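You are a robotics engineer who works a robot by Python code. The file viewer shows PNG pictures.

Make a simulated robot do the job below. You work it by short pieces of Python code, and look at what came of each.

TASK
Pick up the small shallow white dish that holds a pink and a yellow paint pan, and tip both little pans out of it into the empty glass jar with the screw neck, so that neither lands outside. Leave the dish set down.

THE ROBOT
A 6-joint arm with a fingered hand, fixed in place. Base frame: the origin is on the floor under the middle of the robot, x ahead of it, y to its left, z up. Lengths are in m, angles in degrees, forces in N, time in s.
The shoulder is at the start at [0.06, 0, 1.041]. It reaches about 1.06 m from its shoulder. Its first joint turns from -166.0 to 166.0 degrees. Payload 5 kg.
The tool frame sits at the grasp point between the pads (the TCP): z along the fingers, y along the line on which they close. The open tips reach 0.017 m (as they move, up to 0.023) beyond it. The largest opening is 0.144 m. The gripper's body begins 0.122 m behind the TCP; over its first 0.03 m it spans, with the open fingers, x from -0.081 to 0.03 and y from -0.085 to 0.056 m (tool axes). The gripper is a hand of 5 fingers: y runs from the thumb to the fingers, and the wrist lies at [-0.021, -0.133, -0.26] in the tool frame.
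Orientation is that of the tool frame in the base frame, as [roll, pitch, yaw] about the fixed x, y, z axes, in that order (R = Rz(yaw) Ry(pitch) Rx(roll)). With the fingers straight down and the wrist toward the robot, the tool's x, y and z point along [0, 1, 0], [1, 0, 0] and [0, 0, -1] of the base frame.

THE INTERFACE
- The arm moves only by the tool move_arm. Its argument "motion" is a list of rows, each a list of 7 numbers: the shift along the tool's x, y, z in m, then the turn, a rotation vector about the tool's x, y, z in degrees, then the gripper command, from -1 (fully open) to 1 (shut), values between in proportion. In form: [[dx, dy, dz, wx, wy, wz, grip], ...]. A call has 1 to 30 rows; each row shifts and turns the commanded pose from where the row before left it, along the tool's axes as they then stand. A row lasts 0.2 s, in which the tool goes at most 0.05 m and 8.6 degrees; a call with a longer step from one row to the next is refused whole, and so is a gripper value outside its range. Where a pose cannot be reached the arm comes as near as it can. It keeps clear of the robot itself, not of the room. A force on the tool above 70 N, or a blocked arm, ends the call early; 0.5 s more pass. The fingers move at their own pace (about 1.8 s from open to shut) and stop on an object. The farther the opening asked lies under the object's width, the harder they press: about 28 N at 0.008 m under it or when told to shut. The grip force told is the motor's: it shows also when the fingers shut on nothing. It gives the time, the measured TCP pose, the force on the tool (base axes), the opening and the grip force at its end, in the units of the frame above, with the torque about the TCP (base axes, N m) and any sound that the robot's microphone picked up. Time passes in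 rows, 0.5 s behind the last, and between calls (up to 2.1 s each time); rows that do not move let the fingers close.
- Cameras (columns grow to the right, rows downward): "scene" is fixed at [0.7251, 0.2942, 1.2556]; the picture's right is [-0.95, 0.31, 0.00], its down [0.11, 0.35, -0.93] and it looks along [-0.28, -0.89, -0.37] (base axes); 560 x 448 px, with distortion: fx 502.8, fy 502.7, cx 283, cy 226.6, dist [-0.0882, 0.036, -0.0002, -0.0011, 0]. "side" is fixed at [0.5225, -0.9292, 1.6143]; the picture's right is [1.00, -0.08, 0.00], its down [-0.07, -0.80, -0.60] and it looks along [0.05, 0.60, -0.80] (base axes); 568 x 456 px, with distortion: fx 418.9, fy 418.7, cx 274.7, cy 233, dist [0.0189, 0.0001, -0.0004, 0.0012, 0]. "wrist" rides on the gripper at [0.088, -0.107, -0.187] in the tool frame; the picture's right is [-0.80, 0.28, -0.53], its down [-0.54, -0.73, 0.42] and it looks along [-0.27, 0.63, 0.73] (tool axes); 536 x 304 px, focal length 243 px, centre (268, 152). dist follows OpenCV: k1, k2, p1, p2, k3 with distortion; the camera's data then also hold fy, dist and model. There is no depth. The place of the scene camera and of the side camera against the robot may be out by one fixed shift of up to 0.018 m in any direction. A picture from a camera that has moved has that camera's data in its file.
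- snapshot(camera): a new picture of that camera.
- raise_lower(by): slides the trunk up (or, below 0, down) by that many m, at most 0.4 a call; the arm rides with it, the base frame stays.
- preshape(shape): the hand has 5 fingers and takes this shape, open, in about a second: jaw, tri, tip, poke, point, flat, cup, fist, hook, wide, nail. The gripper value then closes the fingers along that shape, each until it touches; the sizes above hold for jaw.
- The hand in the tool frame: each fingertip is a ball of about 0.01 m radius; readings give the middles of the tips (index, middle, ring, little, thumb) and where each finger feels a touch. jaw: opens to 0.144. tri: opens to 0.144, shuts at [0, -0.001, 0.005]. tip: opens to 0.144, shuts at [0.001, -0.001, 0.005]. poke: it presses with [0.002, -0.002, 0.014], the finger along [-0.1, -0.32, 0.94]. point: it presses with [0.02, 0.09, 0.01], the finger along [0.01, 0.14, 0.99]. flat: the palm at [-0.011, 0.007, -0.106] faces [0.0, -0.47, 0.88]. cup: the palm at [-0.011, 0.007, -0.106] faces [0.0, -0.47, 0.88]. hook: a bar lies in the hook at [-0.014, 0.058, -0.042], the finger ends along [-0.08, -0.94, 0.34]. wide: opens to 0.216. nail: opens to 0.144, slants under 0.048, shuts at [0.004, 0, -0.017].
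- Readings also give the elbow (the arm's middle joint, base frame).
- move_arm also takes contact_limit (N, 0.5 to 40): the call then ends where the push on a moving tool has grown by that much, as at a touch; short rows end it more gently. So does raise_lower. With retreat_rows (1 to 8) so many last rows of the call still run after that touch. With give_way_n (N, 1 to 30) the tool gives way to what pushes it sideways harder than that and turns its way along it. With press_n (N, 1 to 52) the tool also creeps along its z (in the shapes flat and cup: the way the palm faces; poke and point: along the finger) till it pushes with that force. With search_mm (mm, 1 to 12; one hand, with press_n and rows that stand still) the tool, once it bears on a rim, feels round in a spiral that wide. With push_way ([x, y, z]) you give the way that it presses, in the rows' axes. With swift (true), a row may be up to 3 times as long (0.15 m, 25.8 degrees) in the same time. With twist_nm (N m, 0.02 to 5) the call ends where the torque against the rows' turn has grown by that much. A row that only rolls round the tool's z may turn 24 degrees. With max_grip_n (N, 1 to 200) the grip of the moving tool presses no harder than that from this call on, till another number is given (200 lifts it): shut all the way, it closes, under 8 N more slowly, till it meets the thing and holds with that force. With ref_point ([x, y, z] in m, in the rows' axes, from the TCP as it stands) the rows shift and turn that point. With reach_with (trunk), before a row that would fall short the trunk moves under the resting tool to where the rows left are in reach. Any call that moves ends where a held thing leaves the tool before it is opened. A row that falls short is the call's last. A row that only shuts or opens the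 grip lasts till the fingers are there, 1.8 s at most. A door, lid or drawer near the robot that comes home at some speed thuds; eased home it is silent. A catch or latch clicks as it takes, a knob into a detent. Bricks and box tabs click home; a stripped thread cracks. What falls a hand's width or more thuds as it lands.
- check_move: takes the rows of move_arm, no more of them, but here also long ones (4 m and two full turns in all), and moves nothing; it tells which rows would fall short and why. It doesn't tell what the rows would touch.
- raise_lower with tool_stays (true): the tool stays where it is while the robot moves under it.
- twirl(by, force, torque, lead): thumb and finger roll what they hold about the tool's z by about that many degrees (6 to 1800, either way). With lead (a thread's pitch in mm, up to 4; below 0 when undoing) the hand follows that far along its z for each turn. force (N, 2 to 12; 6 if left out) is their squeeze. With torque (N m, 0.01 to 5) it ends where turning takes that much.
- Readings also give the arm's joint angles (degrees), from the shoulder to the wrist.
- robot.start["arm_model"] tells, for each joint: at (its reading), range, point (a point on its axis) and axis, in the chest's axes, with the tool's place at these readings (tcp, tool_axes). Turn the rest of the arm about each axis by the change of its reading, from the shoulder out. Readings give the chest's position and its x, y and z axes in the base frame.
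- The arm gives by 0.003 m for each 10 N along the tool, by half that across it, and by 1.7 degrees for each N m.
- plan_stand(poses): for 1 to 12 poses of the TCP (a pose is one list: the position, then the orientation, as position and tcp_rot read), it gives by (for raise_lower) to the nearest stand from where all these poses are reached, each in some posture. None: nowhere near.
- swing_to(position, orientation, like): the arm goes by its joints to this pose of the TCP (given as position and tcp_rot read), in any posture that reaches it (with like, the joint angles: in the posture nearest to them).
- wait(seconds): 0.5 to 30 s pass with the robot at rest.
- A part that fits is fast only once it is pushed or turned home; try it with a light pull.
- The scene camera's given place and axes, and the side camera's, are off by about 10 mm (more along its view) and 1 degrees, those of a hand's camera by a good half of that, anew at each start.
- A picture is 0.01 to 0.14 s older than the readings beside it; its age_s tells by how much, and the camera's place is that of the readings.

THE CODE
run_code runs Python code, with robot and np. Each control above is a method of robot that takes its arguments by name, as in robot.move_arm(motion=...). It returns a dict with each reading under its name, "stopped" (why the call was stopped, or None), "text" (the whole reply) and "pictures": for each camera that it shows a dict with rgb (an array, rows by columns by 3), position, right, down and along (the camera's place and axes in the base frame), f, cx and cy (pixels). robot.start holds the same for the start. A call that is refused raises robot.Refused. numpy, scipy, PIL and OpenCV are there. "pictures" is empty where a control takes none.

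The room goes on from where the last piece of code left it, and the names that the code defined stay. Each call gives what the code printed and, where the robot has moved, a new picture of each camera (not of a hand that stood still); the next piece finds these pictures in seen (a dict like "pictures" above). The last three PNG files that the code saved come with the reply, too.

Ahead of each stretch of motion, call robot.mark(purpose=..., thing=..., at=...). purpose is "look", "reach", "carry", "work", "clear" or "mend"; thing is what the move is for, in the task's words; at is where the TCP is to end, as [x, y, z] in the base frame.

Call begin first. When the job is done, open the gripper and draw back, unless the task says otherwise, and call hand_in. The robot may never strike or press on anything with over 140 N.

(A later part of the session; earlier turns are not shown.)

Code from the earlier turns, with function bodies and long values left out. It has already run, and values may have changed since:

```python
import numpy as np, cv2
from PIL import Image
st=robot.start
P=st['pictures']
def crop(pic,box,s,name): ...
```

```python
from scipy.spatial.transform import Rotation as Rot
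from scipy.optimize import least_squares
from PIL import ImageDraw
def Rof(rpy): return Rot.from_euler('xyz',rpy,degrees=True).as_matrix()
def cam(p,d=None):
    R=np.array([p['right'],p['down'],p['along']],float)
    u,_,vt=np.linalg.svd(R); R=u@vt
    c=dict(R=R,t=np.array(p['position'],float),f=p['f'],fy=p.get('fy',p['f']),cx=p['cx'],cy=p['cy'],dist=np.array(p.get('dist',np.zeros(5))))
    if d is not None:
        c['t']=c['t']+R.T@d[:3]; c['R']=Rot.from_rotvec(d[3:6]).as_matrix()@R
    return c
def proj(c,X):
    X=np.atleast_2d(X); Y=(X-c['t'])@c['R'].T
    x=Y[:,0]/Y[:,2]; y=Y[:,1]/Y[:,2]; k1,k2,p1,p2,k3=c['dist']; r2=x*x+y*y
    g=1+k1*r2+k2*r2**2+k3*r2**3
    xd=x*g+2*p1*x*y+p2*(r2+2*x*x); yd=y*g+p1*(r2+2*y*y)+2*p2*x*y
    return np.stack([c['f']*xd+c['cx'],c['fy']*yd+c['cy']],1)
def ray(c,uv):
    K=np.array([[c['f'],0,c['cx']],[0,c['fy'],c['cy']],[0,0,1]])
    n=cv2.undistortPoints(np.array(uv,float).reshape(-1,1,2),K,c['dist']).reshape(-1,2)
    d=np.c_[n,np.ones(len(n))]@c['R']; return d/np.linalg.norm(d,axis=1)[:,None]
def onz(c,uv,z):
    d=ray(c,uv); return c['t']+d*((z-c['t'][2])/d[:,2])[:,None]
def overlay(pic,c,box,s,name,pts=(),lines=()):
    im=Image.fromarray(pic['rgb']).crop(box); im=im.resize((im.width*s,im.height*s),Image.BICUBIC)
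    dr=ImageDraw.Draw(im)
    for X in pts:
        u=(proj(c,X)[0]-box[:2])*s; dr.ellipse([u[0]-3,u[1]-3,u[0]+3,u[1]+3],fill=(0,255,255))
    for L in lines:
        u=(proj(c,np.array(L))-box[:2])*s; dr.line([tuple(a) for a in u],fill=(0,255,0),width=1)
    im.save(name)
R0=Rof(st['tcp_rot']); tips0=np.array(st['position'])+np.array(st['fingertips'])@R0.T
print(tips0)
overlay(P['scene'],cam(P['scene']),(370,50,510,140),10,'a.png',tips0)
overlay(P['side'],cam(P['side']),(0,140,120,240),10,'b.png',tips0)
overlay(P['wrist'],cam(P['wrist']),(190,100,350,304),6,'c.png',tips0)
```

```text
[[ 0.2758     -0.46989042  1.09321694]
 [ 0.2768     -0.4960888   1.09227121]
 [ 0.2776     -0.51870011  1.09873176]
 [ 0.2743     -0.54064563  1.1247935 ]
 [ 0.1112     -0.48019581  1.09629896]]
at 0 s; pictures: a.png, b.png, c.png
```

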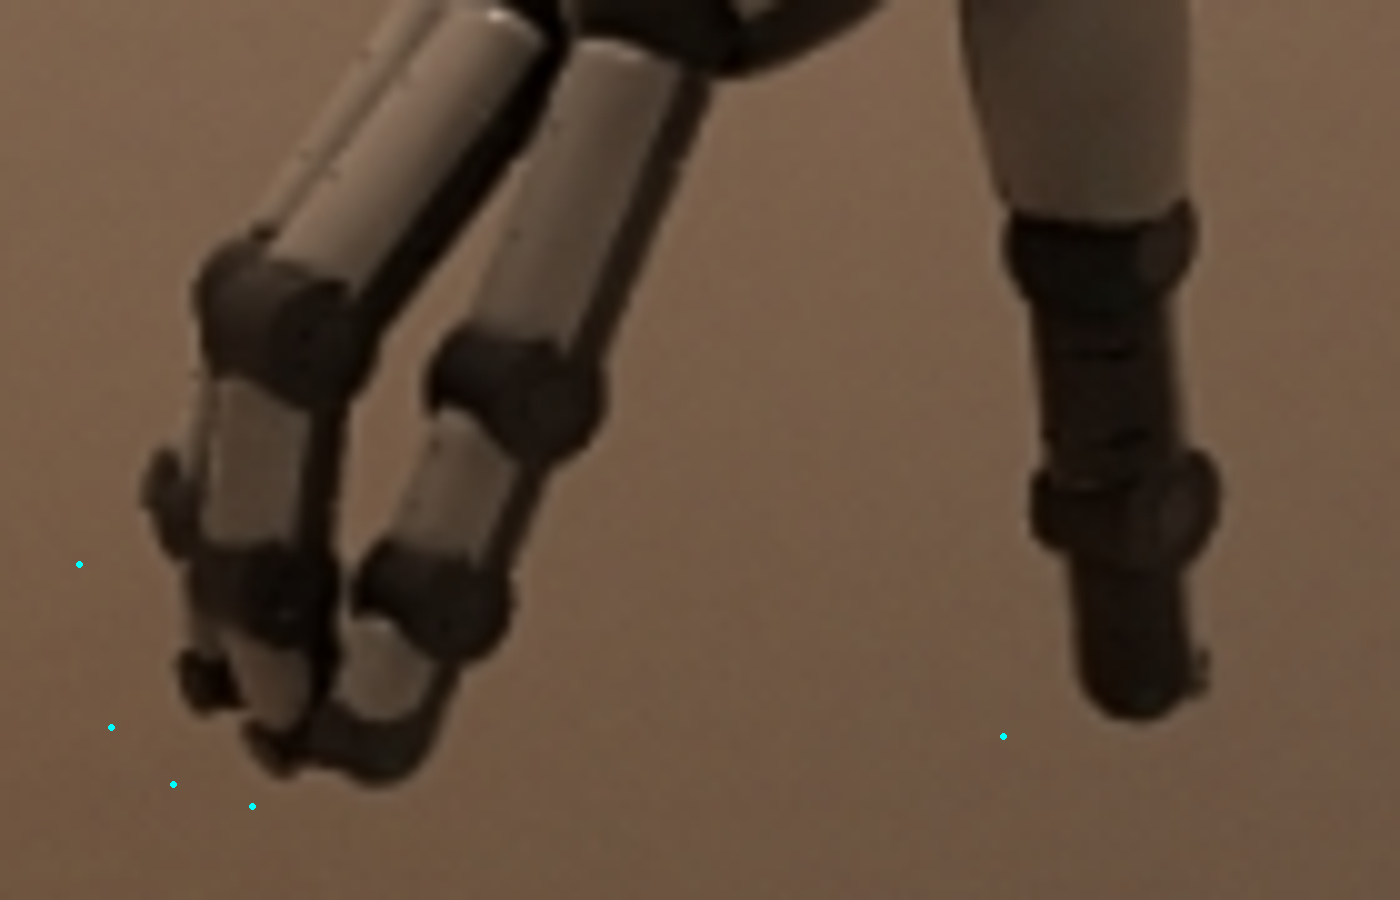

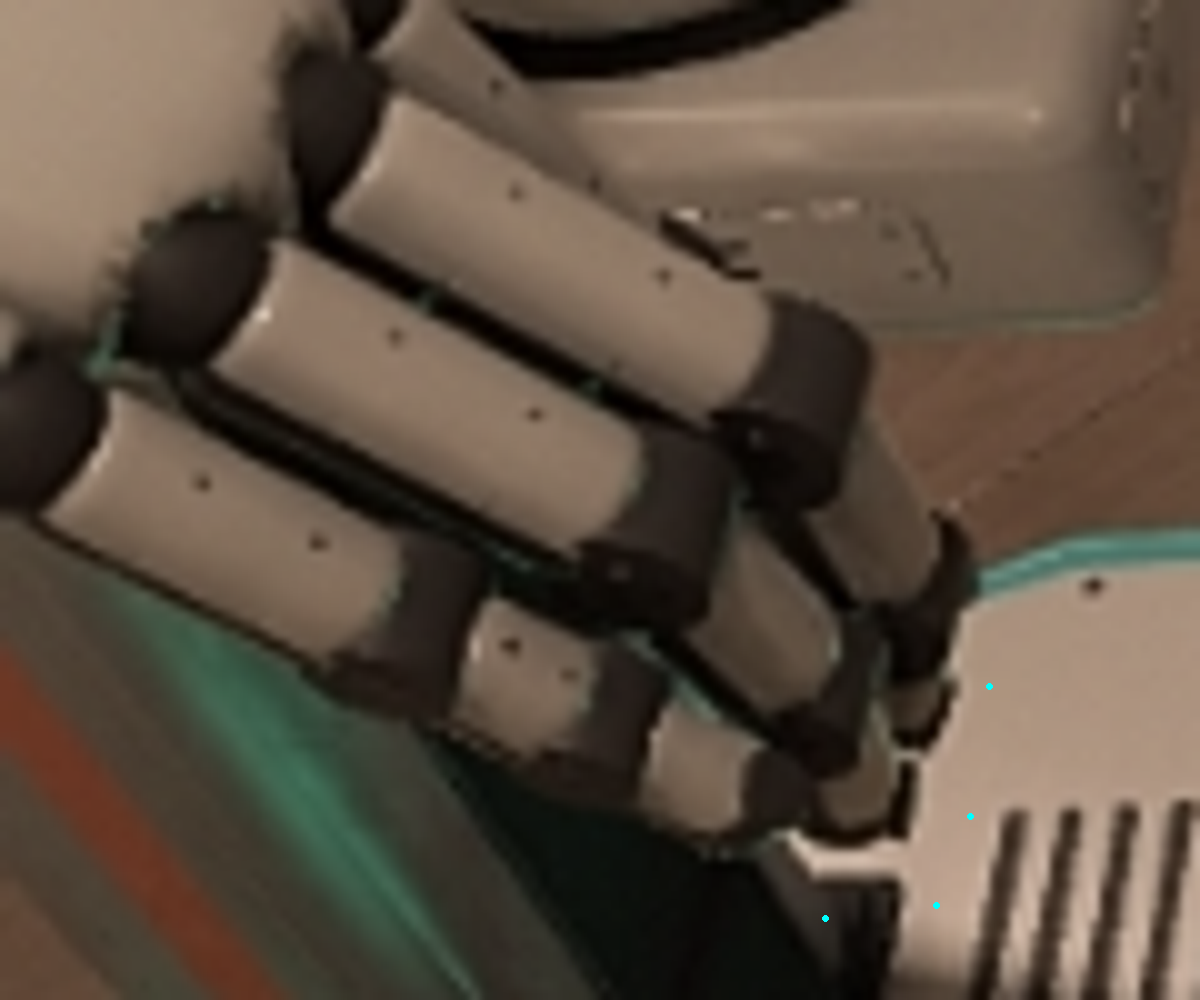

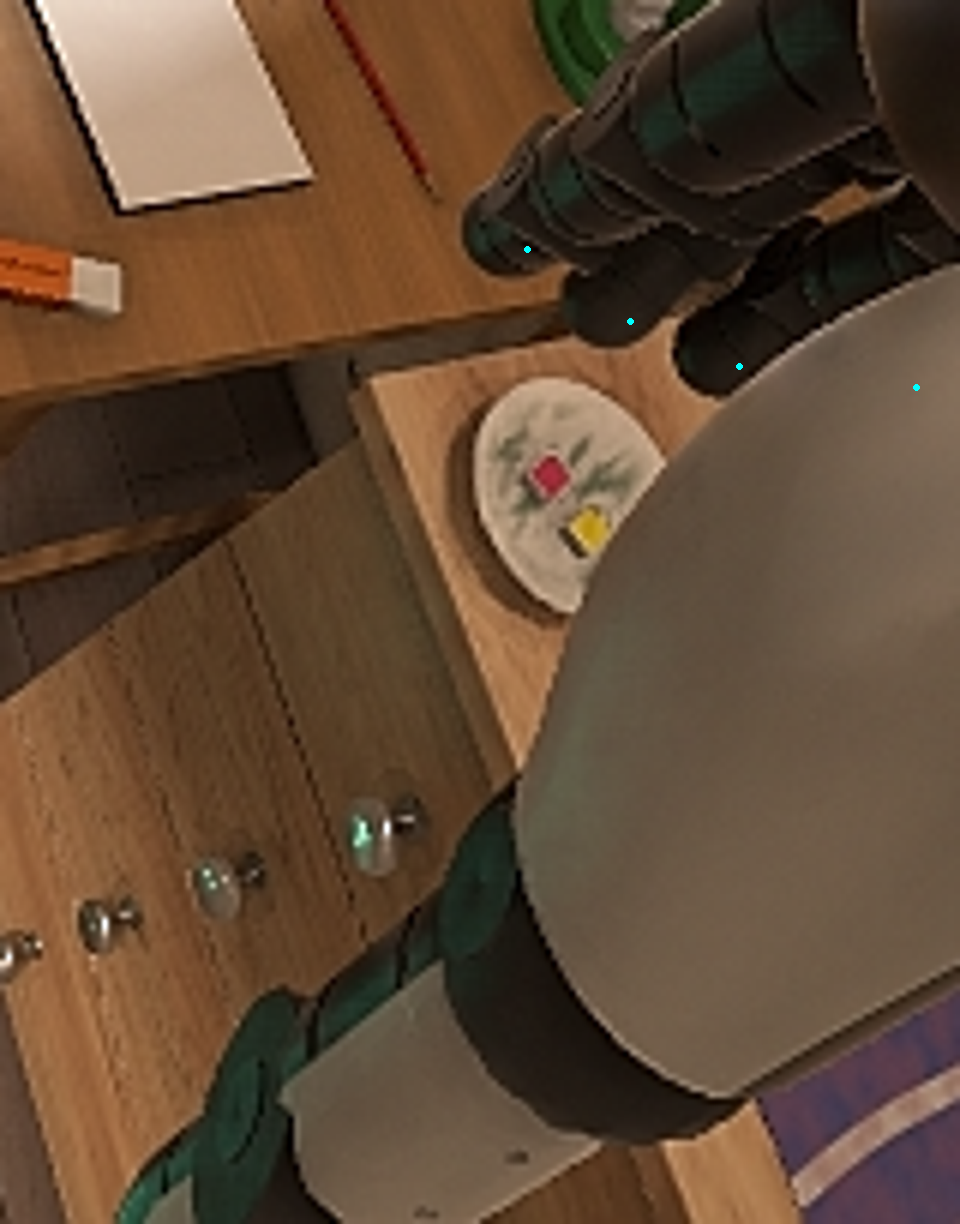

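```python
def U(o,s,x,y): return (o[0]+x/s,o[1]+y/s)
S1=lambda x,y:U((160,295),7,x,y); D1=lambda x,y:U((175,205),8,x,y); W1=lambda x,y:U((150,70),9,x,y)
S2=lambda x,y:U((240,205),10,x,y); D2=lambda x,y:U((165,310),10,x,y); W2=lambda x,y:U((240,140),10,x,y)
S3=lambda x,y:U((125,320),9,x,y); D3=lambda x,y:U((285,185),12,x,y); W3=lambda x,y:U((175,25),12,x,y)
F=lambda x,y:(x/3,y/3)
obs={
'n1':dict(scene=S1(608,159),side=D1(766,741),wrist=W1(830,535)),
'n2':dict(scene=S1(975,246),side=D1(481,553),wrist=W1(545,582)),
'n3':dict(scene=S1(722,600),side=D1(777,230),wrist=W1(370,162)),
'n4':dict(side=D1(1050,394),wrist=W1(660,160)),
'ptip':dict(scene=S1(408,78),side=D1(932,955),wrist=W1(1018,575)),
'pend':dict(scene=S1(87,442),side=D1(1225,492),wrist=W1(793,160)),
'splat':dict(scene=S1(893,738),side=D1(688,146),wrist=W1(195,145)),
'desk':dict(scene=S1(1452,230),side=D1(72,545),wrist=W1(260,885)),
'e1':dict(scene=S1(1064,202),side=D1(385,595),wrist=W1(541,668)),
'e2':dict(scene=S1(1118,168),side=D1(325,630),wrist=W1(541,735)),
'e3':dict(scene=S1(1291,264),side=D1(236,473),wrist=W1(325,700)),
'e4':dict(scene=S1(1238,294),side=D1(297,440),wrist=W1(328,625)),
'chest':dict(scene=S2(597,675),side=D2(507,30),wrist=W2(118,235)),
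'pink':dict(scene=S2(478,415),side=D2(480,402),wrist=W2(417,393)),
'yellow':dict(scene=S2(492,362),side=D2(420,538),wrist=W2(483,481)),
'hub':dict(scene=F(337,540),wrist=F(1021,171)),
'lemon':dict(side=F(1609,680),wrist=F(814,27)),
'tape':dict(scene=F(735,535),wrist=F(1224,806)),
'cloth':dict(scene=S2(770,298),side=F(489,1190)),
'lid':dict(scene=F(654,648),side=F(850,1205)),
'spot':dict(scene=F(371,1202),side=D3(825,655)),
'brush':dict(scene=F(536,1307),side=D3(447,165)),
'knob':dict(scene=F(1012,843),wrist=F(759,718)),
'knot':dict(scene=S2(212,347),side=F(694,1195)),
}
known=[('scene',tips0[4],U((370,50),10,1135,665),0.7),('scene',tips0[0],U((370,50),10,382,730),0.7),
('side',tips0[2],U((0,140),10,850,790),1.5),('side',tips0[1],U((0,140),10,895,700),2),('side',tips0[3],U((0,140),10,745,800),2),
('wrist',tips0[0],U((190,100),6,508,230),1),('wrist',tips0[1],U((190,100),6,612,298),1),('wrist',tips0[2],U((190,100),6,720,350),1)]
names=['scene','side','wrist']
def tri(cs,o):
    A=np.zeros((3,3));b=np.zeros(3)
    for k,uv in o.items():
        d=ray(cs[k],uv)[0];M=np.eye(3)-np.outer(d,d);A+=M;b+=M@cs[k]['t']
    return np.linalg.solve(A,b)
C0={k:cam(P[k]) for k in names}
keys=list(obs); X0=np.array([tri(C0,obs[k]) for k in keys])
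def unpack(x):
    cs={k:cam(P[k],x[6*i:6*i+6]) for i,k in enumerate(names)}
    return cs,dict(zip(keys,x[18:].reshape(-1,3)))
def res(x):
    cs,X=unpack(x); r=[]
    for k in keys:
        for c,uv in obs[k].items(): r+=list((proj(cs[c],X[k])[0]-uv)/0.5)
    for c,Xk,uv,s in known: r+=list((proj(cs[c],Xk)[0]-uv)/s)
    for i,k in enumerate(names):
        sp,sr=(0.012,0.8) if k!='wrist' else (0.004,0.45)
        r+=list(x[6*i:6*i+3]/sp)+list(x[6*i+3:6*i+6]/np.radians(sr))
    for grp in (['n1','n2','n3','n4'],['splat','desk','spot'],['chest','knot'],['e1','e2','e3','e4'],['pink','yellow']):
        z=np.array([X[g][2] for g in grp]); r+=list((z-z.mean())/0.0007)
    return np.array(r)
sol=least_squares(res,np.r_[np.zeros(18),X0.ravel()],loss='soft_l1')
C,X=unpack(sol.x)
np.set_printoptions(precision=4,suppress=True,linewidth=150)
print(sol.x[:18].reshape(3,6)*[1,1,1,57.3,57.3,57.3], sol.cost)
for k in keys: print(k,X[k],{c:np.round(proj(C[c],X[k])[0]-uv,1) for c,uv in obs[k].items()})
for c,Xk,uv,s in known: print(c,proj(C[c],Xk)[0]-uv)
cov=np.linalg.inv(sol.jac.T@sol.jac); print(np.sqrt(np.diag(cov))[18:].reshape(-1,3)[[2,13]])
dish_pts=dict(scene=[S2(*p) for p in [(229,362),(742,355),(490,257),(490,468),(300,292),(670,288),(300,433),(670,428)]],
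 side=[D2(*p) for p in [(158,480),(731,440),(460,183),(430,750),(250,270),(650,255),(240,680),(640,672)]],
 wrist=[W2(*p) for p in [(290,385),(420,229),(605,368),(455,622),(330,275),(530,280),(345,530)]])
jar_pts=dict(scene=[S3(*p) for p in [(222,325),(672,255),(480,155),(400,420),(310,408),(600,360),(330,190),(600,175)]],
 side=[D3(*p) for p in [(300,345),(657,390),(470,215),(490,498),(370,460),(610,465),(350,255),(600,270)]],
 wrist=[W3(*p) for p in [(432,240),(705,360),(510,183),(620,415),(545,395),(470,330),(640,245)]])
def fitc(pts,x0,C=C):
    def rr(x):
        r=[]
        th=np.linspace(0,2*np.pi,1440); Q=np.c_[x[0]+x[3]*np.cos(th),x[1]+x[3]*np.sin(th),np.full_like(th,x[2])]
        for c,l in pts.items():
            u=proj(C[c],Q)
            for p in l:
                i=np.argmin(np.linalg.norm(u-p,axis=1)); t=u[(i+1)%1439]-u[i-1 if i>0 else 1438]; n=np.array([t[1],-t[0]])/np.linalg.norm(t); r.append(n@(u[i]-p))
        return np.array(r)
    s=least_squares(rr,x0); return s.x,s.fun
dish,r=fitc(dish_pts,np.r_[X['pink'],0.05]); print('dish',dish,r.round(1))
j0=tri(C,dict(scene=S3(445,287),side=D3(478,357),wrist=W3(568,298)))
jar,r=fitc(jar_pts,np.r_[j0,0.035]); print('jar',jar,r.round(1))
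```

```text
[[-0.0115  0.0009  0.0011  0.6672  0.6799 -0.147 ]
 [ 0.0103  0.0096 -0.0062  0.6074 -0.3495  0.2663]
 [ 0.0039  0.0029  0.0039  0.1696 -0.0262  0.0628]] 13.722858408794433
n1 [ 0.5668 -0.4949  0.7453] {'scene': array([ 0., -0.]), 'side': array([0., 0.]), 'wrist': array([ 0., -0.])}
n2 [ 0.4871 -0.426   0.7454] {'scene': array([0.1, 0.1]), 'side': array([0.1, 0. ]), 'wrist': array([ 0.1, -0. ])}
n3 [ 0.5848 -0.313   0.7453] {'scene': array([-0.1, -0.1]), 'side': array([ 0.1, -0.2]), 'wrist': array([-0.1,  0.3])}
n4 [ 0.6637 -0.3828  0.7453] {'side': array([ 0., -0.]), 'wrist': array([-0.,  0.])}
ptip [ 0.6081 -0.5616  0.7391] {'scene': array([0.3, 0.1]), 'side': array([0.1, 0.1]), 'wrist': array([ 0.2, -0.3])}
pend [ 0.7125 -0.4195  0.7397] {'scene': array([-0.1,  0. ]), 'side': array([-0.2,  0.2]), 'wrist': array([-0. , -0.4])}
splat [ 0.5589 -0.2702  0.7354] {'scene': array([-0. , -0.1]), 'side': array([ 0.1, -0. ]), 'wrist': array([-0.1,  0.1])}
desk [ 0.3619 -0.4071  0.7355] {'scene': array([-0. ,  0.4]), 'side': array([-0.5, -0.1]), 'wrist': array([ 0.5, -0.1])}
e1 [ 0.4588 -0.438   0.7461] {'scene': array([ 0. , -0.2]), 'side': array([ 0.3, -0.2]), 'wrist': array([-0.1,  0.2])}
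e2 [ 0.4401 -0.4481  0.7461] {'scene': array([-0.1, -0. ]), 'side': array([-0.1, -0.2]), 'wrist': array([0.1, 0.1])}
e3 [ 0.4137 -0.393   0.7461] {'scene': array([ 0.3, -0.1]), 'side': array([0.1, 0.2]), 'wrist': array([ 0.1, -0.4])}
e4 [ 0.4326 -0.383   0.7467] {'scene': array([0.2, 0.3]), 'side': array([0.3, 0.2]), 'wrist': array([0.1, 0.2])}
chest [ 0.4454 -0.5476  0.7952] {'scene': array([-0.1, -0.3]), 'side': array([-0.1,  0.1]), 'wrist': array([-0.3, -0.2])}
pink [ 0.4422 -0.6346  0.8128] {'scene': array([-0.1,  0.1]), 'side': array([-0. , -0.1]), 'wrist': array([0. , 0.1])}
yellow [ 0.4307 -0.6605  0.8127] {'scene': array([-0.,  0.]), 'side': array([-0.1, -0.1]), 'wrist': array([ 0.1, -0. ])}
hub [ 0.7751 -0.6005  1.0026] {'scene': array([-0.1, -0.2]), 'wrist': array([-0.2,  0.1])}
lemon [ 1.2547 -0.3545  0.7595] {'side': array([-0.,  0.]), 'wrist': array([-0., -0.])}
tape [ 0.4178 -1.1339  0.8187] {'scene': array([0., 0.]), 'wrist': array([ 0., -0.])}
cloth [ 0.3474 -0.7101  0.7965] {'scene': array([-0.2,  0. ]), 'side': array([-0.1, -0. ])}
lid [ 0.5681 -0.7521  0.8545] {'scene': array([-0.2,  0. ]), 'side': array([-0.1, -0. ])}
spot [ 0.7933 -0.3413  0.7354] {'scene': array([ 0.2, -0. ]), 'side': array([ 0.3, -0.1])}
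brush [ 0.7233 -0.2204  0.7615] {'scene': array([-0.2, -0. ]), 'side': array([-1.2,  0. ])}
knob [ 0.3124 -0.6644  0.6938] {'scene': array([-0.4, -0.2]), 'wrist': array([-0.6,  0.2])}
knot [ 0.4755 -0.7239  0.7956] {'scene': array([0.6, 0.2]), 'side': array([0.4, 0.1])}
scene [-0.1083 -0.2916]
scene [-0.0275  0.459 ]
side [ 0.6597 -0.0042]
side [-0.3341  0.3547]
side [-0.2435 -0.046 ]
wrist [-0.0802 -0.2148]
wrist [0.0607 0.7753]
wrist [ 0.3561 -0.2381]
[[0.0033 0.0031 0.0034]
 [0.0024 0.0025 0.0029]]
dish [ 0.4368 -0.648   0.8205  0.055 ] [-0.3  0.2 -0.1  0.4 -0.4  0.  -0.  -0.2  0.1 -0.2  0.4  0.1  0.7 -0.1 -0.1  1.1 -0.   0.1 -0.2 -0.7 -0.5 -0.5 -0.7]
jar [ 0.7113 -0.3222  0.8213  0.0354] [-0.1  0.1 -0.2 -0.2 -0.  -0.6 -0.3 -0.1  0.1  0.4  0.7  0.  -0.2  0.4  0.2 -0.1  0.1 -0.1 -0.1  0.   0.5  0.2 -0.3]
at 0 s; pictures: none, as the robot has not moved
```

```python
for z in (0.9,0.95,1.0,1.05,1.1,1.15): print(z,'head',onz(C['side'],F(1322,295),z),'neck',onz(C['side'],F(1460,372),z))
print('lamp base',onz(C['side'],F(1270,620),0.75),'clamp',onz(C['side'],F(1120,270),0.78))
sh=onz(C['side'],D1(955,345),0.7453)[0]; print('shadow',sh, 'edge',onz(C['side'],D1(905,375),0.7453))
print('fan cage',[tri(C,dict(scene=F(262,303),wrist=F(1150,35)))], onz(C['side'],F(1140,1065),1.0),onz(C['side'],F(1410,660),1.0))
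print('chest edge',onz(C['side'],F(220,1365),0.7955),onz(C['side'],F(1150,1365),0.7955))
am=st['arm_model']
def fk(q,chest=np.array(st['chest position'])):
    T=np.eye(4); pts=[]
    for i in range(7):
        a=np.array(am['axis'][i]); p=np.array(am['point'][i])
        pts.append((T@np.r_[p,1])[:3]+chest)
        if np.linalg.norm(a)<0.5: continue
        R=Rot.from_rotvec(a/np.linalg.norm(a)*np.radians(q[i]-am['at'][i])).as_matrix()
        M=np.eye(4);M[:3,:3]=R;M[:3,3]=p-R@p; T=T@M
    return (T@np.r_[am['tcp'],1])[:3]+chest, T[:3,:3]@np.array(am['tool_axes']).T, np.array(pts)
def ik(p,R,q0):
    idx=[0,1,3,4,5,6]
    def rr(x):
        q=np.zeros(7);q[idx]=x; a,b,_=fk(q); return np.r_[(a-p)*100,Rot.from_matrix(b@R.T).as_rotvec()*30]
    s=least_squares(rr,np.array(q0)[idx]); q=np.zeros(7);q[idx]=s.x; return q,s.cost
def Rg(yaw,tilt=0): return Rof([180,0,yaw])@Rot.from_rotvec([0,-np.radians(tilt),0]).as_matrix()
q=np.array(st['joint angles'])
for p,R in [([0.4368,-0.648,0.9],Rg(66)),([0.4368,-0.648,0.82],Rg(66))]:
    q,c=ik(np.array(p),R,q); print(q.round(0),round(c,3))
qg=q
for yaw in (66,80,95,110):
    q=qg;print('yaw',yaw)
    for t in (0,20,40,60,80,95):
        R=Rg(yaw,t); p=np.array([0.711,-0.322,0.83])-R@[0.055,0,0]
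        q,c=ik(p,R,q); print(t,q.round(0),round(c,3),fk(q)[2][[3,5,6]].round(2).tolist())
```

```text
0.9 head [[ 1.0724 -0.0042  0.9   ]] neck [[ 1.1571 -0.1188  0.9   ]]
0.95 head [[ 1.0345 -0.0699  0.95  ]] neck [[ 1.1133 -0.1764  0.95  ]]
1.0 head [[ 0.9967 -0.1355  1.    ]] neck [[ 1.0695 -0.2341  1.    ]]
1.05 head [[ 0.9588 -0.2012  1.05  ]] neck [[ 1.0256 -0.2917  1.05  ]]
1.1 head [[ 0.9209 -0.2669  1.1   ]] neck [[ 0.9818 -0.3494  1.1   ]]
1.15 head [[ 0.883  -0.3326  1.15  ]] neck [[ 0.938 -0.407  1.15 ]]
lamp base [[ 0.9941 -0.2596  0.75  ]] clamp [[0.9584 0.214  0.78  ]]
shadow [ 0.6364 -0.3624  0.7453] edge [[ 0.6197 -0.3723  0.7453]]
fan cage [array([ 0.7983, -0.5981,  1.1422])] [[ 0.7117 -0.7337  1.    ]] [[ 0.9367 -0.4952  1.    ]]
chest edge [[ 0.201  -0.7942  0.7955]] [[ 0.7358 -0.8389  0.7955]]
[ 68.  42.   0.  70.  22.  53. -79.] 0.0
[ 68.  47.   0.  73.  30.  46. -84.] 0.0
yaw 66
0 [ 34.  37.   0.  88.  14.  22. -32.] 0.0 [[0.26, -0.14, 1.3], [0.56, -0.34, 1.09], [0.6, -0.35, 1.03]]
20 [ 25.  35.   0.  90. -52.  25.  24.] 0.0 [[0.27, -0.1, 1.31], [0.6, -0.25, 1.1], [0.63, -0.29, 1.05]]
40 [ 16.  38.   0.  90. -86.  44.  39.] 0.0 [[0.3, -0.07, 1.3], [0.63, -0.17, 1.08], [0.66, -0.22, 1.04]]
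60 [   9.   45.    0.   86. -105.   65.   36.] 0.0 [[0.33, -0.04, 1.26], [0.67, -0.1, 1.03], [0.68, -0.16, 1.0]]
80 [   4.   55.    0.   80. -122.   85.   26.] 0.0 [[0.37, -0.02, 1.21], [0.69, -0.05, 0.95], [0.7, -0.11, 0.94]]
95 [   2.   64.    0.   74. -135.  100.   16.] 0.0 [[0.39, -0.01, 1.16], [0.7, -0.02, 0.88], [0.71, -0.09, 0.89]]
yaw 80
0 [ 36.  42.   0.  81.  27.  32. -62.] 0.0 [[0.27, -0.16, 1.28], [0.57, -0.37, 1.09], [0.61, -0.38, 1.03]]
20 [ 28.  35.   0.  90. -21.  16. -14.] 0.0 [[0.27, -0.11, 1.31], [0.58, -0.28, 1.1], [0.62, -0.31, 1.05]]
40 [ 20.  34.   0.  96. -92.  28.  43.] 0.0 [[0.28, -0.08, 1.31], [0.6, -0.19, 1.08], [0.63, -0.23, 1.04]]
60 [  12.   38.    0.   98. -118.   51.   48.] 0.0 [[0.31, -0.05, 1.29], [0.61, -0.11, 1.03], [0.65, -0.17, 1.0]]
80 [   6.   47.    0.   96. -134.   75.   41.] 0.0 [[0.34, -0.03, 1.25], [0.62, -0.06, 0.95], [0.65, -0.12, 0.94]]
95 [   4.   56.    0.   92. -146.   93.   31.] 0.0 [[0.37, -0.02, 1.21], [0.63, -0.04, 0.88], [0.66, -0.1, 0.89]]
yaw 95
0 [ 38.  47.   0.  71.  28.  46. -82.] 0.0 [[0.29, -0.18, 1.25], [0.58, -0.41, 1.09], [0.63, -0.41, 1.03]]
20 [ 32.  37.   0.  87.  24.  20. -73.] 0.0 [[0.27, -0.13, 1.3], [0.58, -0.32, 1.1], [0.62, -0.33, 1.05]]
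40 [  24.   32.    0.   99.   75.  -11. -116.] 0.0 [[0.26, -0.09, 1.32], [0.57, -0.23, 1.08], [0.61, -0.26, 1.04]]
60 [ 16.  34.   0. 106.  60. -39. -93.] 0.0 [[0.28, -0.06, 1.31], [0.56, -0.15, 1.03], [0.61, -0.19, 1.0]]
80 [ 10.  41.   0. 108.  63. -69. -86.] 0.0 [[0.32, -0.05, 1.28], [0.56, -0.09, 0.95], [0.6, -0.14, 0.94]]
95 [  8.  50.   0. 106.  68. -90. -82.] 0.0 [[0.35, -0.04, 1.24], [0.55, -0.07, 0.88], [0.6, -0.12, 0.89]]
yaw 110
0 [ 39.  55.   0.  58.  23.  62. -96.] 0.0 [[0.3, -0.19, 1.21], [0.61, -0.44, 1.09], [0.65, -0.42, 1.03]]
20 [  34.   40.    0.   82.   37.   32. -104.] 0.0 [[0.27, -0.14, 1.29], [0.58, -0.35, 1.1], [0.63, -0.35, 1.05]]
40 [  29.   32.    0.   99.  115.    8. -179.] 0.0 [[0.26, -0.11, 1.32], [0.55, -0.27, 1.08], [0.6, -0.28, 1.04]]
60 [  23.   31.    0.  111.  184.   33. -267.] 0.0 [[0.26, -0.08, 1.32], [0.52, -0.19, 1.03], [0.58, -0.22, 1.0]]
80 [  17.   37.    0.  116.  180.   66. -290.] 0.0 [[0.29, -0.07, 1.3], [0.5, -0.14, 0.95], [0.56, -0.18, 0.94]]
95 [  15.   46.    0.  115.  171.   91. -306.] 0.0 [[0.33, -0.07, 1.26], [0.49, -0.12, 0.88], [0.55, -0.16, 0.89]]
at 0 s; pictures: none, as the robot has not moved
```

```python
from scipy.spatial.transform import Slerp
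cmd=dict(p=np.array(st['position'],float),R=Rof(st['tcp_rot']))
def rows_for(poses,grip):
    p,R=cmd['p'].copy(),cmd['R'].copy(); rows=[]
    g=np.broadcast_to(grip,len(poses))
    for (p2,R2),gg in zip(poses,g):
        rows.append([*map(float,R.T@(p2-p)),*map(float,np.degrees(Rot.from_matrix(R.T@R2).as_rotvec())),float(gg)]); p,R=p2,R2
    return rows
def go(poses,grip,**kw):
    r=robot.move_arm(motion=rows_for(poses,grip),**kw)
    if r['stopped'] is None: cmd['p'],cmd['R']=poses[-1][0].copy(),poses[-1][1].copy()
    else: cmd['p'],cmd['R']=np.array(r['position']),Rof(r['tcp_rot'])
    print(r['text']); return r
def ease(n):
    s=np.arange(1,n+1)/n; return 0.35*s+0.65*(3*s*s-2*s**3)
def bez(ctrl,Ra,Rb,n):
    ctrl=np.array(ctrl,float); tt=np.linspace(0,1,400)
    def B(t):
        c=ctrl.copy()
        while len(c)>1: c=c[:-1]*(1-t)+c[1:]*t
        return c[0]
    Q=np.array([B(t) for t in tt]); L=np.r_[0,np.cumsum(np.linalg.norm(np.diff(Q,axis=0),axis=1))]; L/=L[-1]
    sl=Slerp([0,1],Rot.from_matrix([Ra,Rb]))
    return [(B(np.interp(s,L,tt)),sl(min(s,1)).as_matrix()) for s in ease(n)]
Rgr=Rg(66)
pre=dish[:3]+Rgr[:,0]*0.002+[0,0,0.055]
path=bez([cmd['p'],[pre[0]-0.02,pre[1]+0.014,1.0],pre],cmd['R'],Rgr,12)
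rows=rows_for(path,-1); print(np.abs(rows).max(0),max(np.linalg.norm(r[:3]) for r in rows))
print(robot.check_move(motion=rows)['text'])
robot.mark(purpose='reach',thing='small shallow white dish',at=[float(v) for v in pre-[0,0,0.055]])
r=robot.preshape(shape='tri'); print(r['text'])
r1=go(path,-1)
```

```text
[0.0168 0.033  0.0273 0.0023 0.0108 2.6319 1.    ] 0.042083419651809915
every row is in reach
fingertips at the last pose, as now bent (base frame): [[0.516, -0.67, 0.871], [0.507, -0.694, 0.87], [0.499, -0.715, 0.876], [0.487, -0.734, 0.902], [0.363, -0.612, 0.873]]
t: 0.9
position: [0.1944, -0.4797, 1.0987]
tcp_rot: [180.0, -0.1, 90.0]
wrist_force: [-0.1, 0.2, 0.3]
wrist_torque: [-0.01, 0.01, -0.01]
grip_width: 0.1422
finger_force: 0.0
shape: tri
fingertips: [[0.0119, 0.0808, 0.0046], [-0.0133, 0.0819, 0.0062], [-0.0361, -0.0096, -0.0753], [-0.0522, -0.0126, -0.0793], [-0.0006, -0.0834, 0.0024]]
joint angles: [89.7, 8.1, 0.0, 91.0, 6.9, 99.3, -125.7]
elbow: [0.0591, -0.0884, 1.3889]
trunk travel left (down, up): [-0.45, 0.14]
chest position: [-0.0001, -0.0007, 1.0412]
chest axes: [[1.0, 0.0, 0.0003], [0.0, 1.0, 0.0009], [-0.0003, -0.0009, 1.0]]
t: 4.5
position: [0.4381, -0.6461, 0.8786]
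tcp_rot: [-179.8, -0.1, 66.1]
wrist_force: [0.1, -0.7, -0.2]
wrist_torque: [-0.03, 0.0, 0.02]
grip_width: 0.1422
finger_force: 0.0
shape: tri
fingertips: [[0.0125, 0.0811, 0.0051], [-0.0129, 0.0823, 0.005], [-0.0352, -0.0104, -0.0784], [-0.0505, -0.0117, -0.0881], [-0.0006, -0.0834, 0.0024]]
joint angles: [67.9, 42.8, 0.0, 71.7, 23.8, 50.9, -79.9]
elbow: [0.1602, -0.248, 1.2747]
joints allow a turn about the tool's z of: [30.0, -40.0]
trunk travel left (down, up): [-0.45, 0.14]
chest position: [0.0009, -0.0015, 1.0406]
chest axes: [[1.0, 0.0, -0.0005], [0.0, 1.0, 0.0015], [0.0005, -0.0015, 1.0]]
at 5 s; pictures: scene, wrist, side
```

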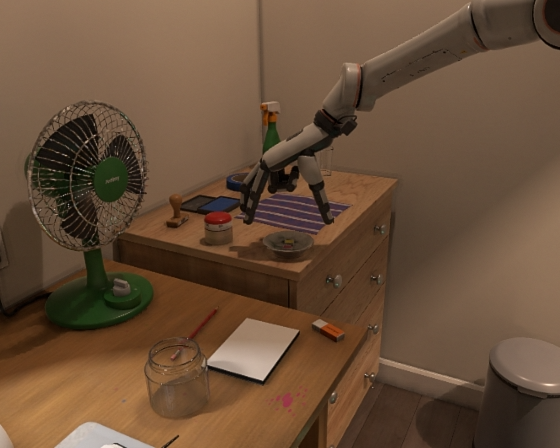

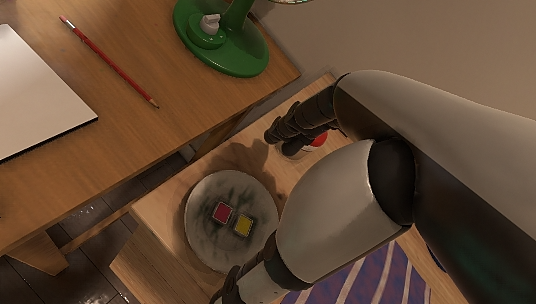

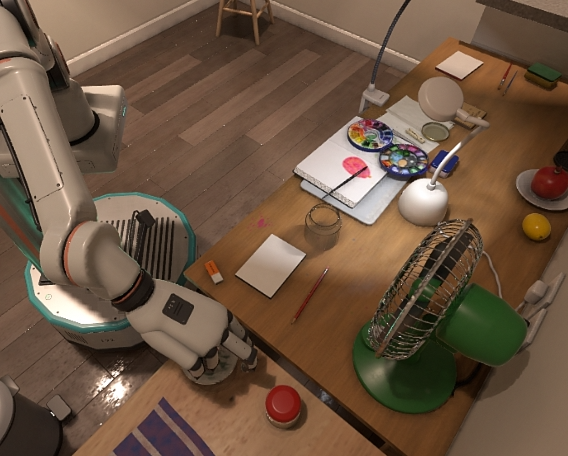

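```python
P1=dict(seen)
def tipsof(r): return np.array(r['position'])+np.array(r['fingertips'])@Rof(r['tcp_rot']).T
def circ(c,r,R=np.eye(3)):
    th=np.linspace(0,2*np.pi,73); return np.array(c)+np.c_[r*np.cos(th),r*np.sin(th),0*th]@R.T
dW=sol.x[12:18]
tips1=tipsof(r1)
cw=cam(P1['wrist'],dW)
overlay(P1['scene'],C['scene'],(225,160,355,275),10,'a.png',tips1,[circ(dish[:3],dish[3])])
overlay(P1['wrist'],cw,(120,110,330,304),6,'b.png',list(tips1)+[X[k] for k in ('pink','yellow','chest','ptip')],[circ(dish[:3],dish[3])])
overlay(P1['wrist'],cw,(0,0,190,150),7,'c.png',[X[k] for k in ('n1','n4','pend','ptip')])
```

```text
at 5 s; pictures: a.png, b.png, c.png
```

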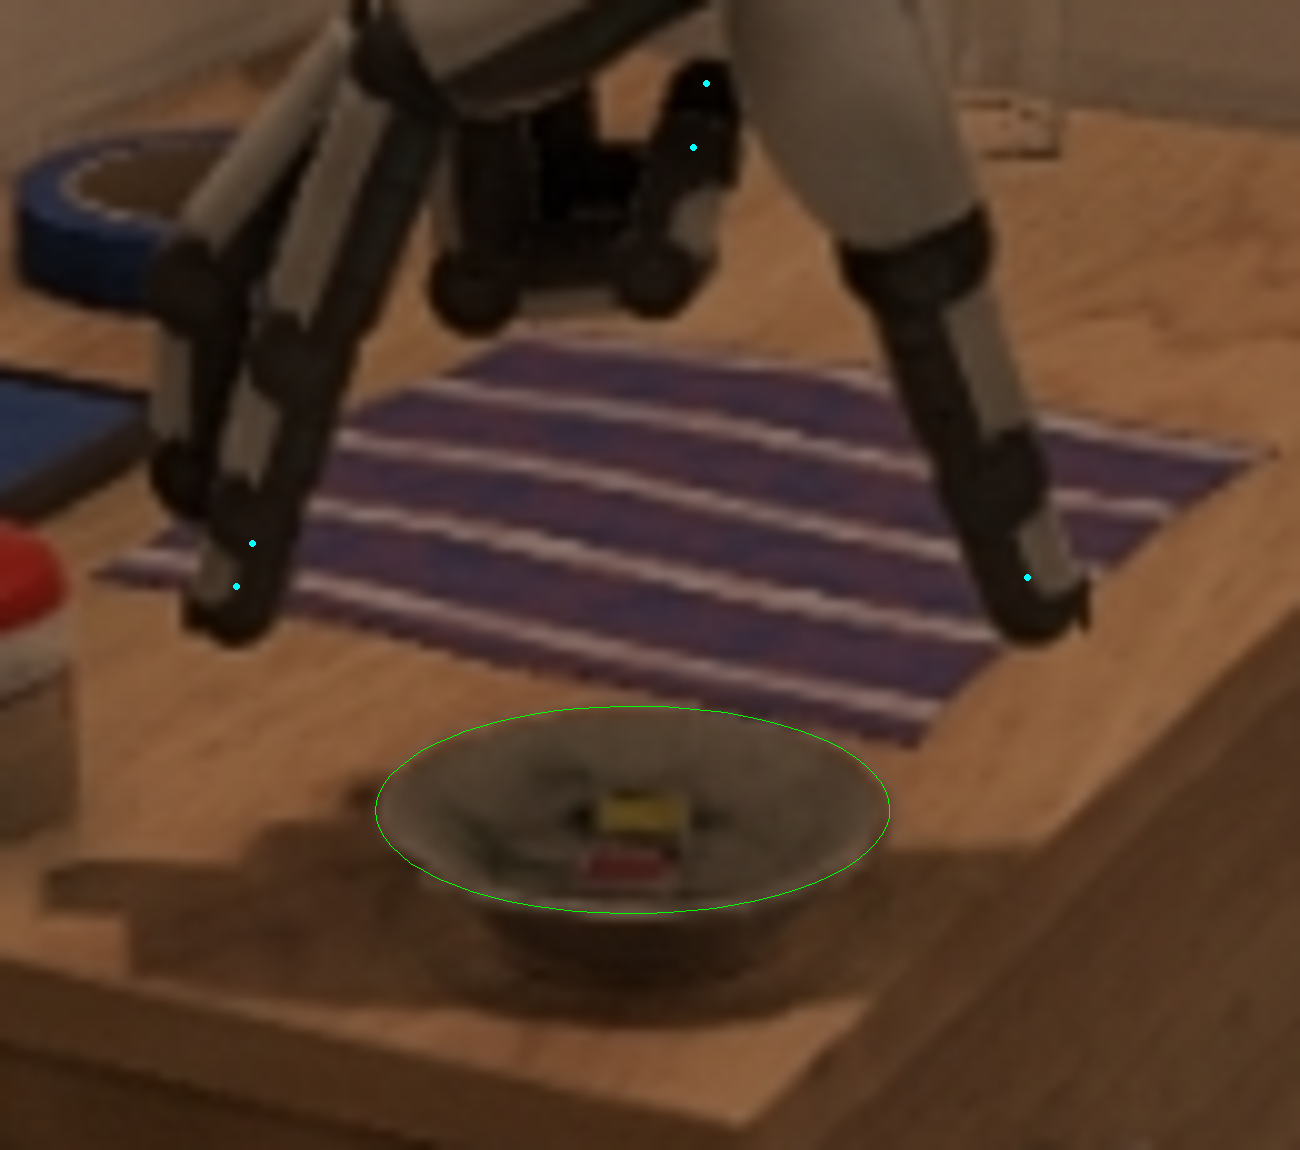

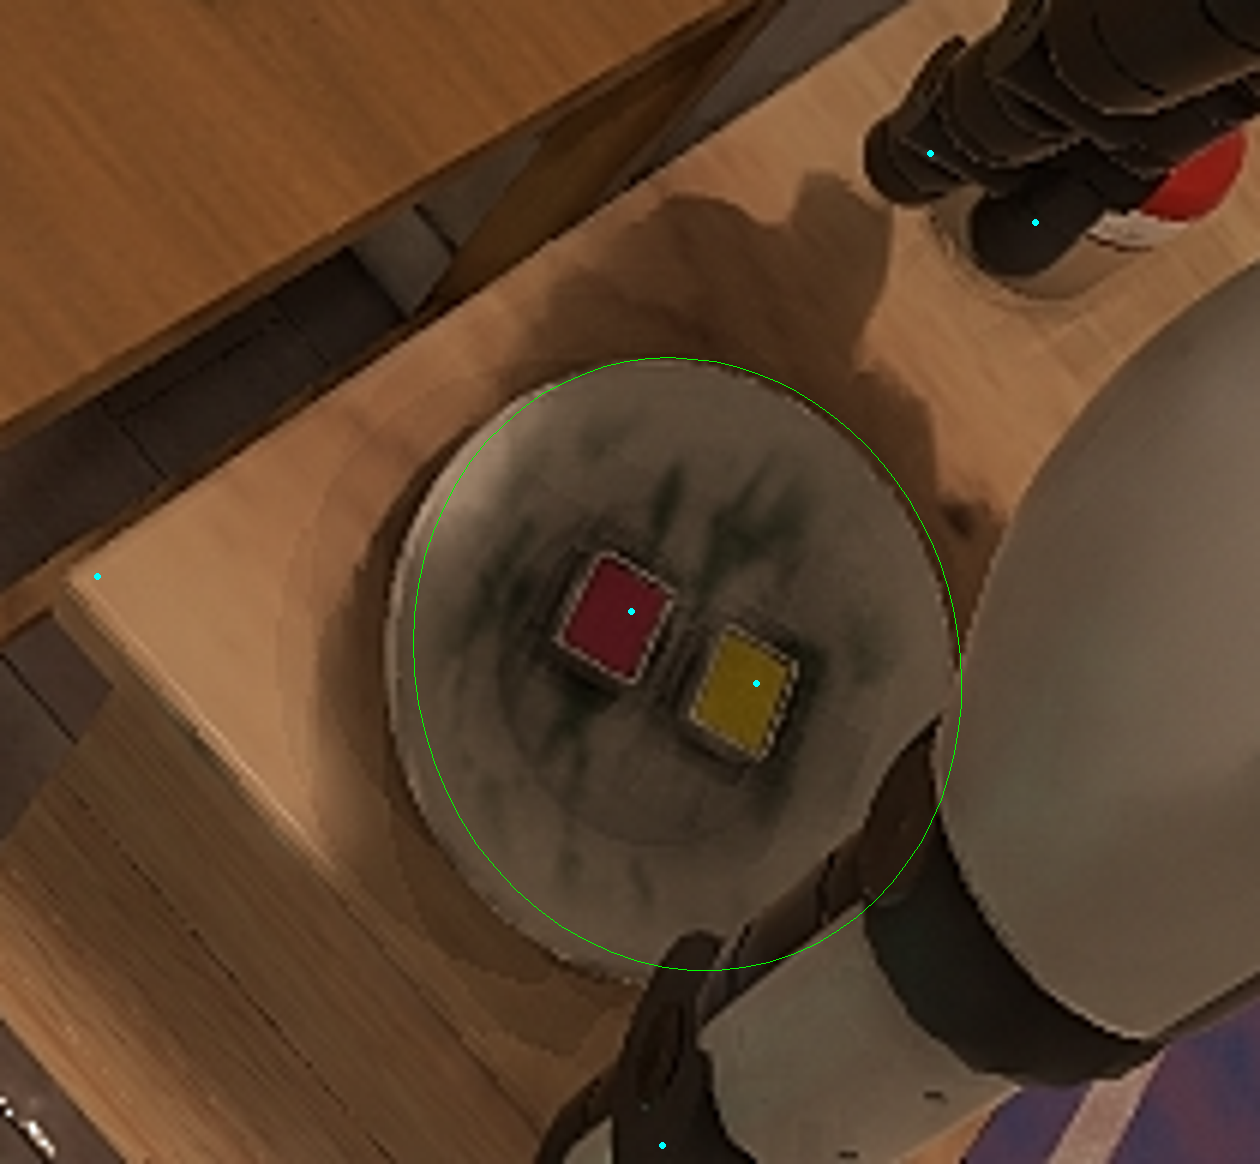

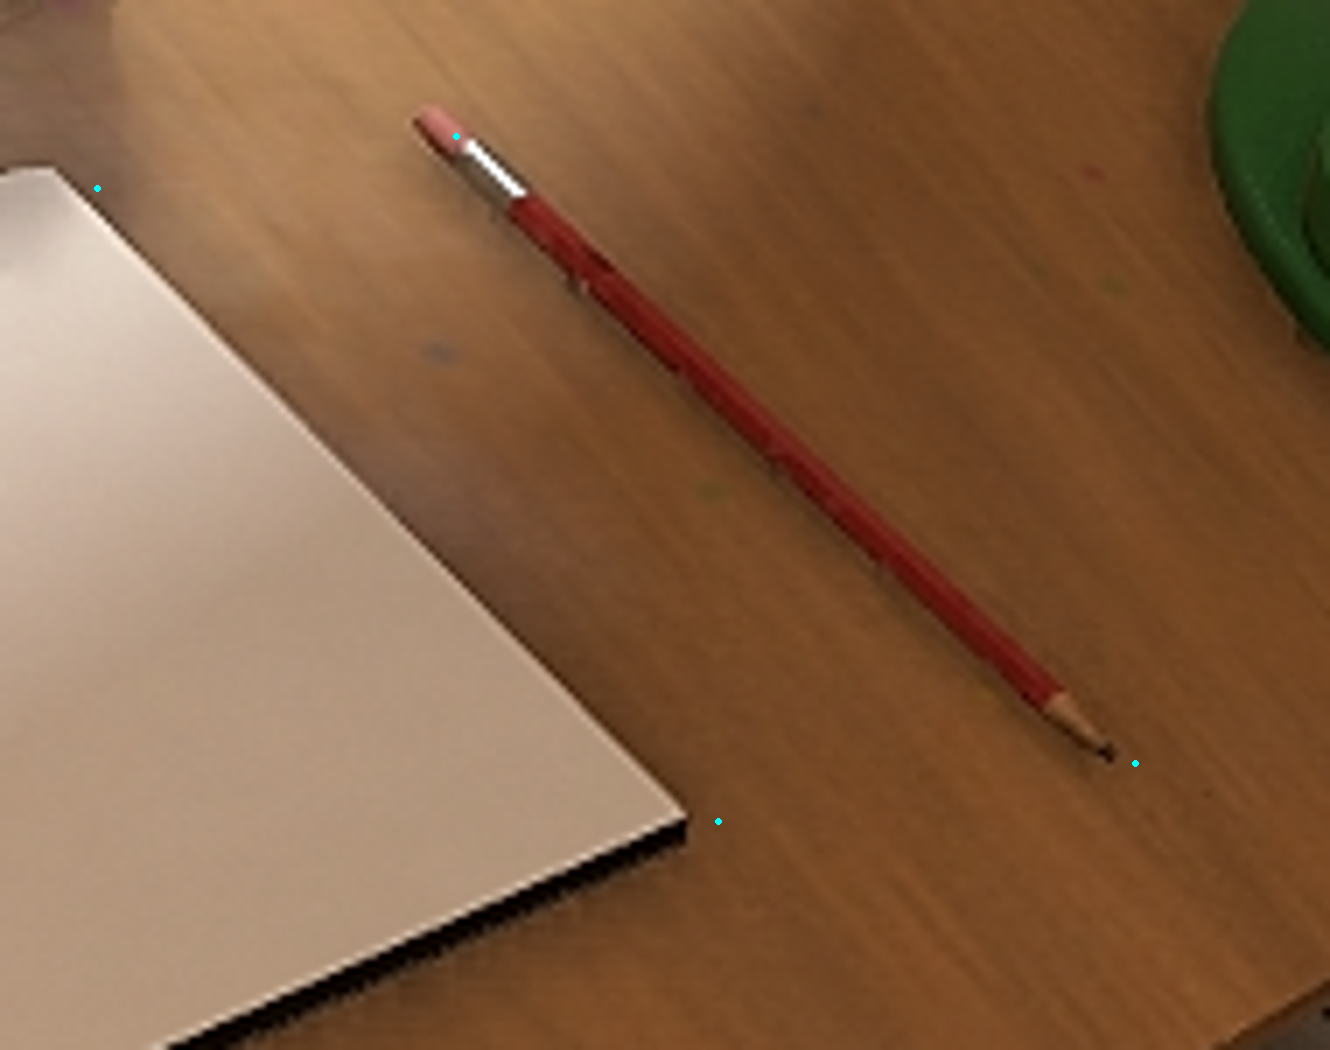

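```python
c0=cam(P['wrist']); Rm=c0['R']@R0; tm=R0.T@(c0['t']-np.array(st['position']))
def toolpose(pic):
    c=cam(pic); R=c['R'].T@Rm; return c['t']-R@tm,R
p1,R1=toolpose(P1['wrist']); print(p1,Rot.from_matrix(R1).as_euler('xyz',degrees=True),cmd['p'],P1['wrist']['age_s'])
sn=robot.snapshot(camera='wrist'); print(sn['text']); print(toolpose(sn['pictures']['wrist']))
tips1=p1+np.array(r1['fingertips'])@R1.T
W4=lambda x,y:U((120,110),6,x,y); W5=lambda x,y:U((0,0),7,x,y); S4=lambda x,y:U((225,160),10,x,y)
obs['pink']['w1']=W4(616,617); obs['yellow']['w1']=W4(743,692); obs['chest']['w1']=W4(70,577); obs['knot']['w1']=W4(957,518)
obs['n1']['w1']=W5(686,815); obs['n4']['w1']=W5(52,168); obs['ptip']['w1']=W5(1113,757); obs['pend']['w1']=W5(425,113)
known2=known+[('scene',tips1[4],S4(1032,597),0.7),('scene',tips1[0],S4(236,600),0.7),('w1',tips1[0],W4(912,157),1),('w1',tips1[1],W4(1020,228),1)]
def unpack(x):
    cs={k:cam(P[k],x[6*i:6*i+6]) for i,k in enumerate(names)}
    cs['w1']=cam(P1['wrist'],x[12:18]+x[18:24])
    return cs,dict(zip(keys,x[24:].reshape(-1,3)))
def res(x):
    cs,X=unpack(x); r=[]
    for k in keys:
        for c,uv in obs[k].items(): r+=list((proj(cs[c],X[k])[0]-uv)/0.5)
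    for c,Xk,uv,s in known2: r+=list((proj(cs[c],Xk)[0]-uv)/s)
    for i,k in enumerate(names):
        sp,sr=(0.012,0.8) if k!='wrist' else (0.004,0.45)
        r+=list(x[6*i:6*i+3]/sp)+list(x[6*i+3:6*i+6]/np.radians(sr))
    r+=list(x[18:21]/0.001)+list(x[21:24]/np.radians(0.2))
    for grp in (['n1','n2','n3','n4'],['splat','desk','spot'],['chest','knot'],['e1','e2','e3','e4'],['pink','yellow']):
        z=np.array([X[g][2] for g in grp]); r+=list((z-z.mean())/0.0007)
    return np.array(r)
sol2=least_squares(res,np.r_[sol.x[:18],np.zeros(6),sol.x[18:]],loss='soft_l1')
C,X=unpack(sol2.x)
print(sol2.x[:24].reshape(4,6)*[1,1,1,57.3,57.3,57.3], sol2.cost)
for k in keys: print(k,X[k],{c:np.round(proj(C[c],X[k])[0]-uv,1).tolist() for c,uv in obs[k].items()})
for c,Xk,uv,s in known2: print(c,proj(C[c],Xk)[0]-uv)
dish_pts['w1']=[W4(*p) for p in [(388,650),(660,362),(950,650),(630,985),(440,470),(850,440),(450,860),(540,390)]]
dish,r=fitc(dish_pts,dish,C); print('dish',dish,r.round(1))
jar,r=fitc(jar_pts,jar,C); print('jar',jar,r.round(1))
overlay(P1['wrist'],C['w1'],(120,110,330,304),6,'b.png',list(tips1)+[X[k] for k in ('pink','yellow','chest','ptip')],[circ(dish[:3],dish[3]),circ(dish[:3]-[0,0,0.018],0.031)])
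```

```text
[ 0.4362 -0.6432  0.8781] [-179.7012   -0.1527   66.0987] [ 0.4376 -0.6462  0.8755] 0.045
taken
(array([ 0.4362, -0.6432,  0.8781]), array([[ 0.4052,  0.9142, -0.0037],
       [ 0.9142, -0.4051,  0.0045],
       [ 0.0027, -0.0052, -1.    ]]))
[[-0.0095 -0.0003  0.0087  0.6265  0.6705 -0.1505]
 [ 0.0057  0.0094  0.0012  0.5208 -0.4373  0.3793]
 [ 0.0046  0.0037  0.0072  0.0038  0.0622  0.1082]
 [ 0.0002  0.0001  0.0004  0.0538 -0.0969  0.0492]] 16.79828623392
n1 [ 0.5639 -0.4935  0.7493] {'scene': [0.1, 0.1], 'side': [-0.1, -0.0], 'wrist': [-0.0, -0.0], 'w1': [0.1, -0.1]}
n2 [ 0.4852 -0.4256  0.7494] {'scene': [0.1, 0.0], 'side': [0.1, 0.1], 'wrist': [0.0, -0.0]}
n3 [ 0.5819 -0.3135  0.7493] {'scene': [-0.0, -0.0], 'side': [0.1, -0.2], 'wrist': [-0.0, 0.2]}
n4 [ 0.6598 -0.3823  0.7494] {'side': [-0.0, -0.0], 'wrist': [-0.1, 0.0], 'w1': [0.0, -0.0]}
ptip [ 0.6049 -0.5592  0.7432] {'scene': [0.4, 0.3], 'side': [0.0, -0.0], 'wrist': [0.1, -0.2], 'w1': [0.2, -0.1]}
pend [ 0.7085 -0.4186  0.7445] {'scene': [-0.2, -0.1], 'side': [-0.1, 0.1], 'wrist': [0.1, -0.6], 'w1': [-0.1, 0.2]}
splat [ 0.5563 -0.2712  0.7396] {'scene': [0.0, -0.1], 'side': [0.2, 0.0], 'wrist': [-0.1, -0.0]}
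desk [ 0.3612 -0.407   0.7397] {'scene': [-0.0, 0.3], 'side': [-0.6, -0.1], 'wrist': [0.4, -0.2]}
e1 [ 0.4572 -0.4375  0.7501] {'scene': [0.0, -0.2], 'side': [0.3, -0.2], 'wrist': [-0.2, 0.2]}
e2 [ 0.4387 -0.4476  0.7501] {'scene': [-0.1, -0.0], 'side': [-0.1, -0.2], 'wrist': [0.1, 0.1]}
e3 [ 0.4126 -0.393   0.7501] {'scene': [0.2, -0.1], 'side': [0.1, 0.2], 'wrist': [0.0, -0.5]}
e4 [ 0.4313 -0.3832  0.7507] {'scene': [0.2, 0.3], 'side': [0.2, 0.3], 'wrist': [0.0, 0.1]}
chest [ 0.4443 -0.5461  0.7992] {'scene': [-0.3, -0.5], 'side': [0.0, 0.0], 'wrist': [-0.1, -0.3], 'w1': [-0.1, 0.2]}
pink [ 0.4408 -0.6321  0.8161] {'scene': [-0.1, 0.1], 'side': [0.0, -0.1], 'wrist': [0.1, 0.2], 'w1': [0.0, 0.0]}
yellow [ 0.4292 -0.6575  0.816 ] {'scene': [0.0, 0.1], 'side': [-0.2, -0.2], 'wrist': [0.1, 0.1], 'w1': [0.1, -0.1]}
hub [ 0.7703 -0.5979  1.004 ] {'scene': [-0.0, -0.1], 'wrist': [-0.2, 0.1]}
lemon [ 1.2462 -0.3528  0.7634] {'side': [0.0, -0.0], 'wrist': [0.0, 0.0]}
tape [ 0.4172 -1.1227  0.8232] {'scene': [0.1, 0.1], 'wrist': [0.1, -0.1]}
cloth [ 0.3471 -0.7069  0.8001] {'scene': [-0.3, 0.1], 'side': [-0.2, -0.1]}
lid [ 0.5653 -0.7483  0.8576] {'scene': [-0.2, 0.0], 'side': [-0.1, -0.0]}
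spot [ 0.7883 -0.3412  0.7397] {'scene': [0.2, 0.0], 'side': [0.3, -0.0]}
brush [ 0.7191 -0.2215  0.7658] {'scene': [-0.2, -0.0], 'side': [-1.1, 0.0]}
knob [ 0.3125 -0.661   0.6989] {'scene': [-0.4, -0.3], 'wrist': [-0.7, 0.2]}
knot [ 0.4741 -0.7208  0.7997] {'scene': [0.4, -0.1], 'side': [0.5, 0.3], 'w1': [-0.2, 0.1]}
scene [ 0.2924 -0.1447]
scene [-0.2377  0.6573]
side [0.7907 0.2983]
side [-0.161   0.5625]
side [-0.2188  0.2483]
wrist [-0.2191 -0.3093]
wrist [0.1386 0.8628]
wrist [ 0.6568 -0.0393]
scene [ 0.189 -0.46 ]
scene [-0.0676  0.2437]
w1 [ 0.0827 -0.0309]
w1 [-0.0563 -0.1114]
dish [ 0.435  -0.6451  0.8237  0.0546] [-0.2 -0.   0.   0.3 -0.3  0.  -0.1 -0.5 -0.3 -0.1  0.2  0.2  0.4 -0.2 -0.3  1.2 -0.3  0.2 -0.1 -1.  -0.6 -0.4 -1.  -0.  -0.5 -0.1  0.4  0.7  0.3
  0.3 -0.5]
jar [ 0.7071 -0.3224  0.8247  0.035 ] [-0.  -0.  -0.2 -0.2  0.  -0.7 -0.2 -0.1  0.2  0.3  0.7 -0.  -0.1  0.3  0.3 -0.1  0.1 -0.1 -0.2  0.1  0.5  0.2 -0.3]
at 5 s; pictures: b.png
```

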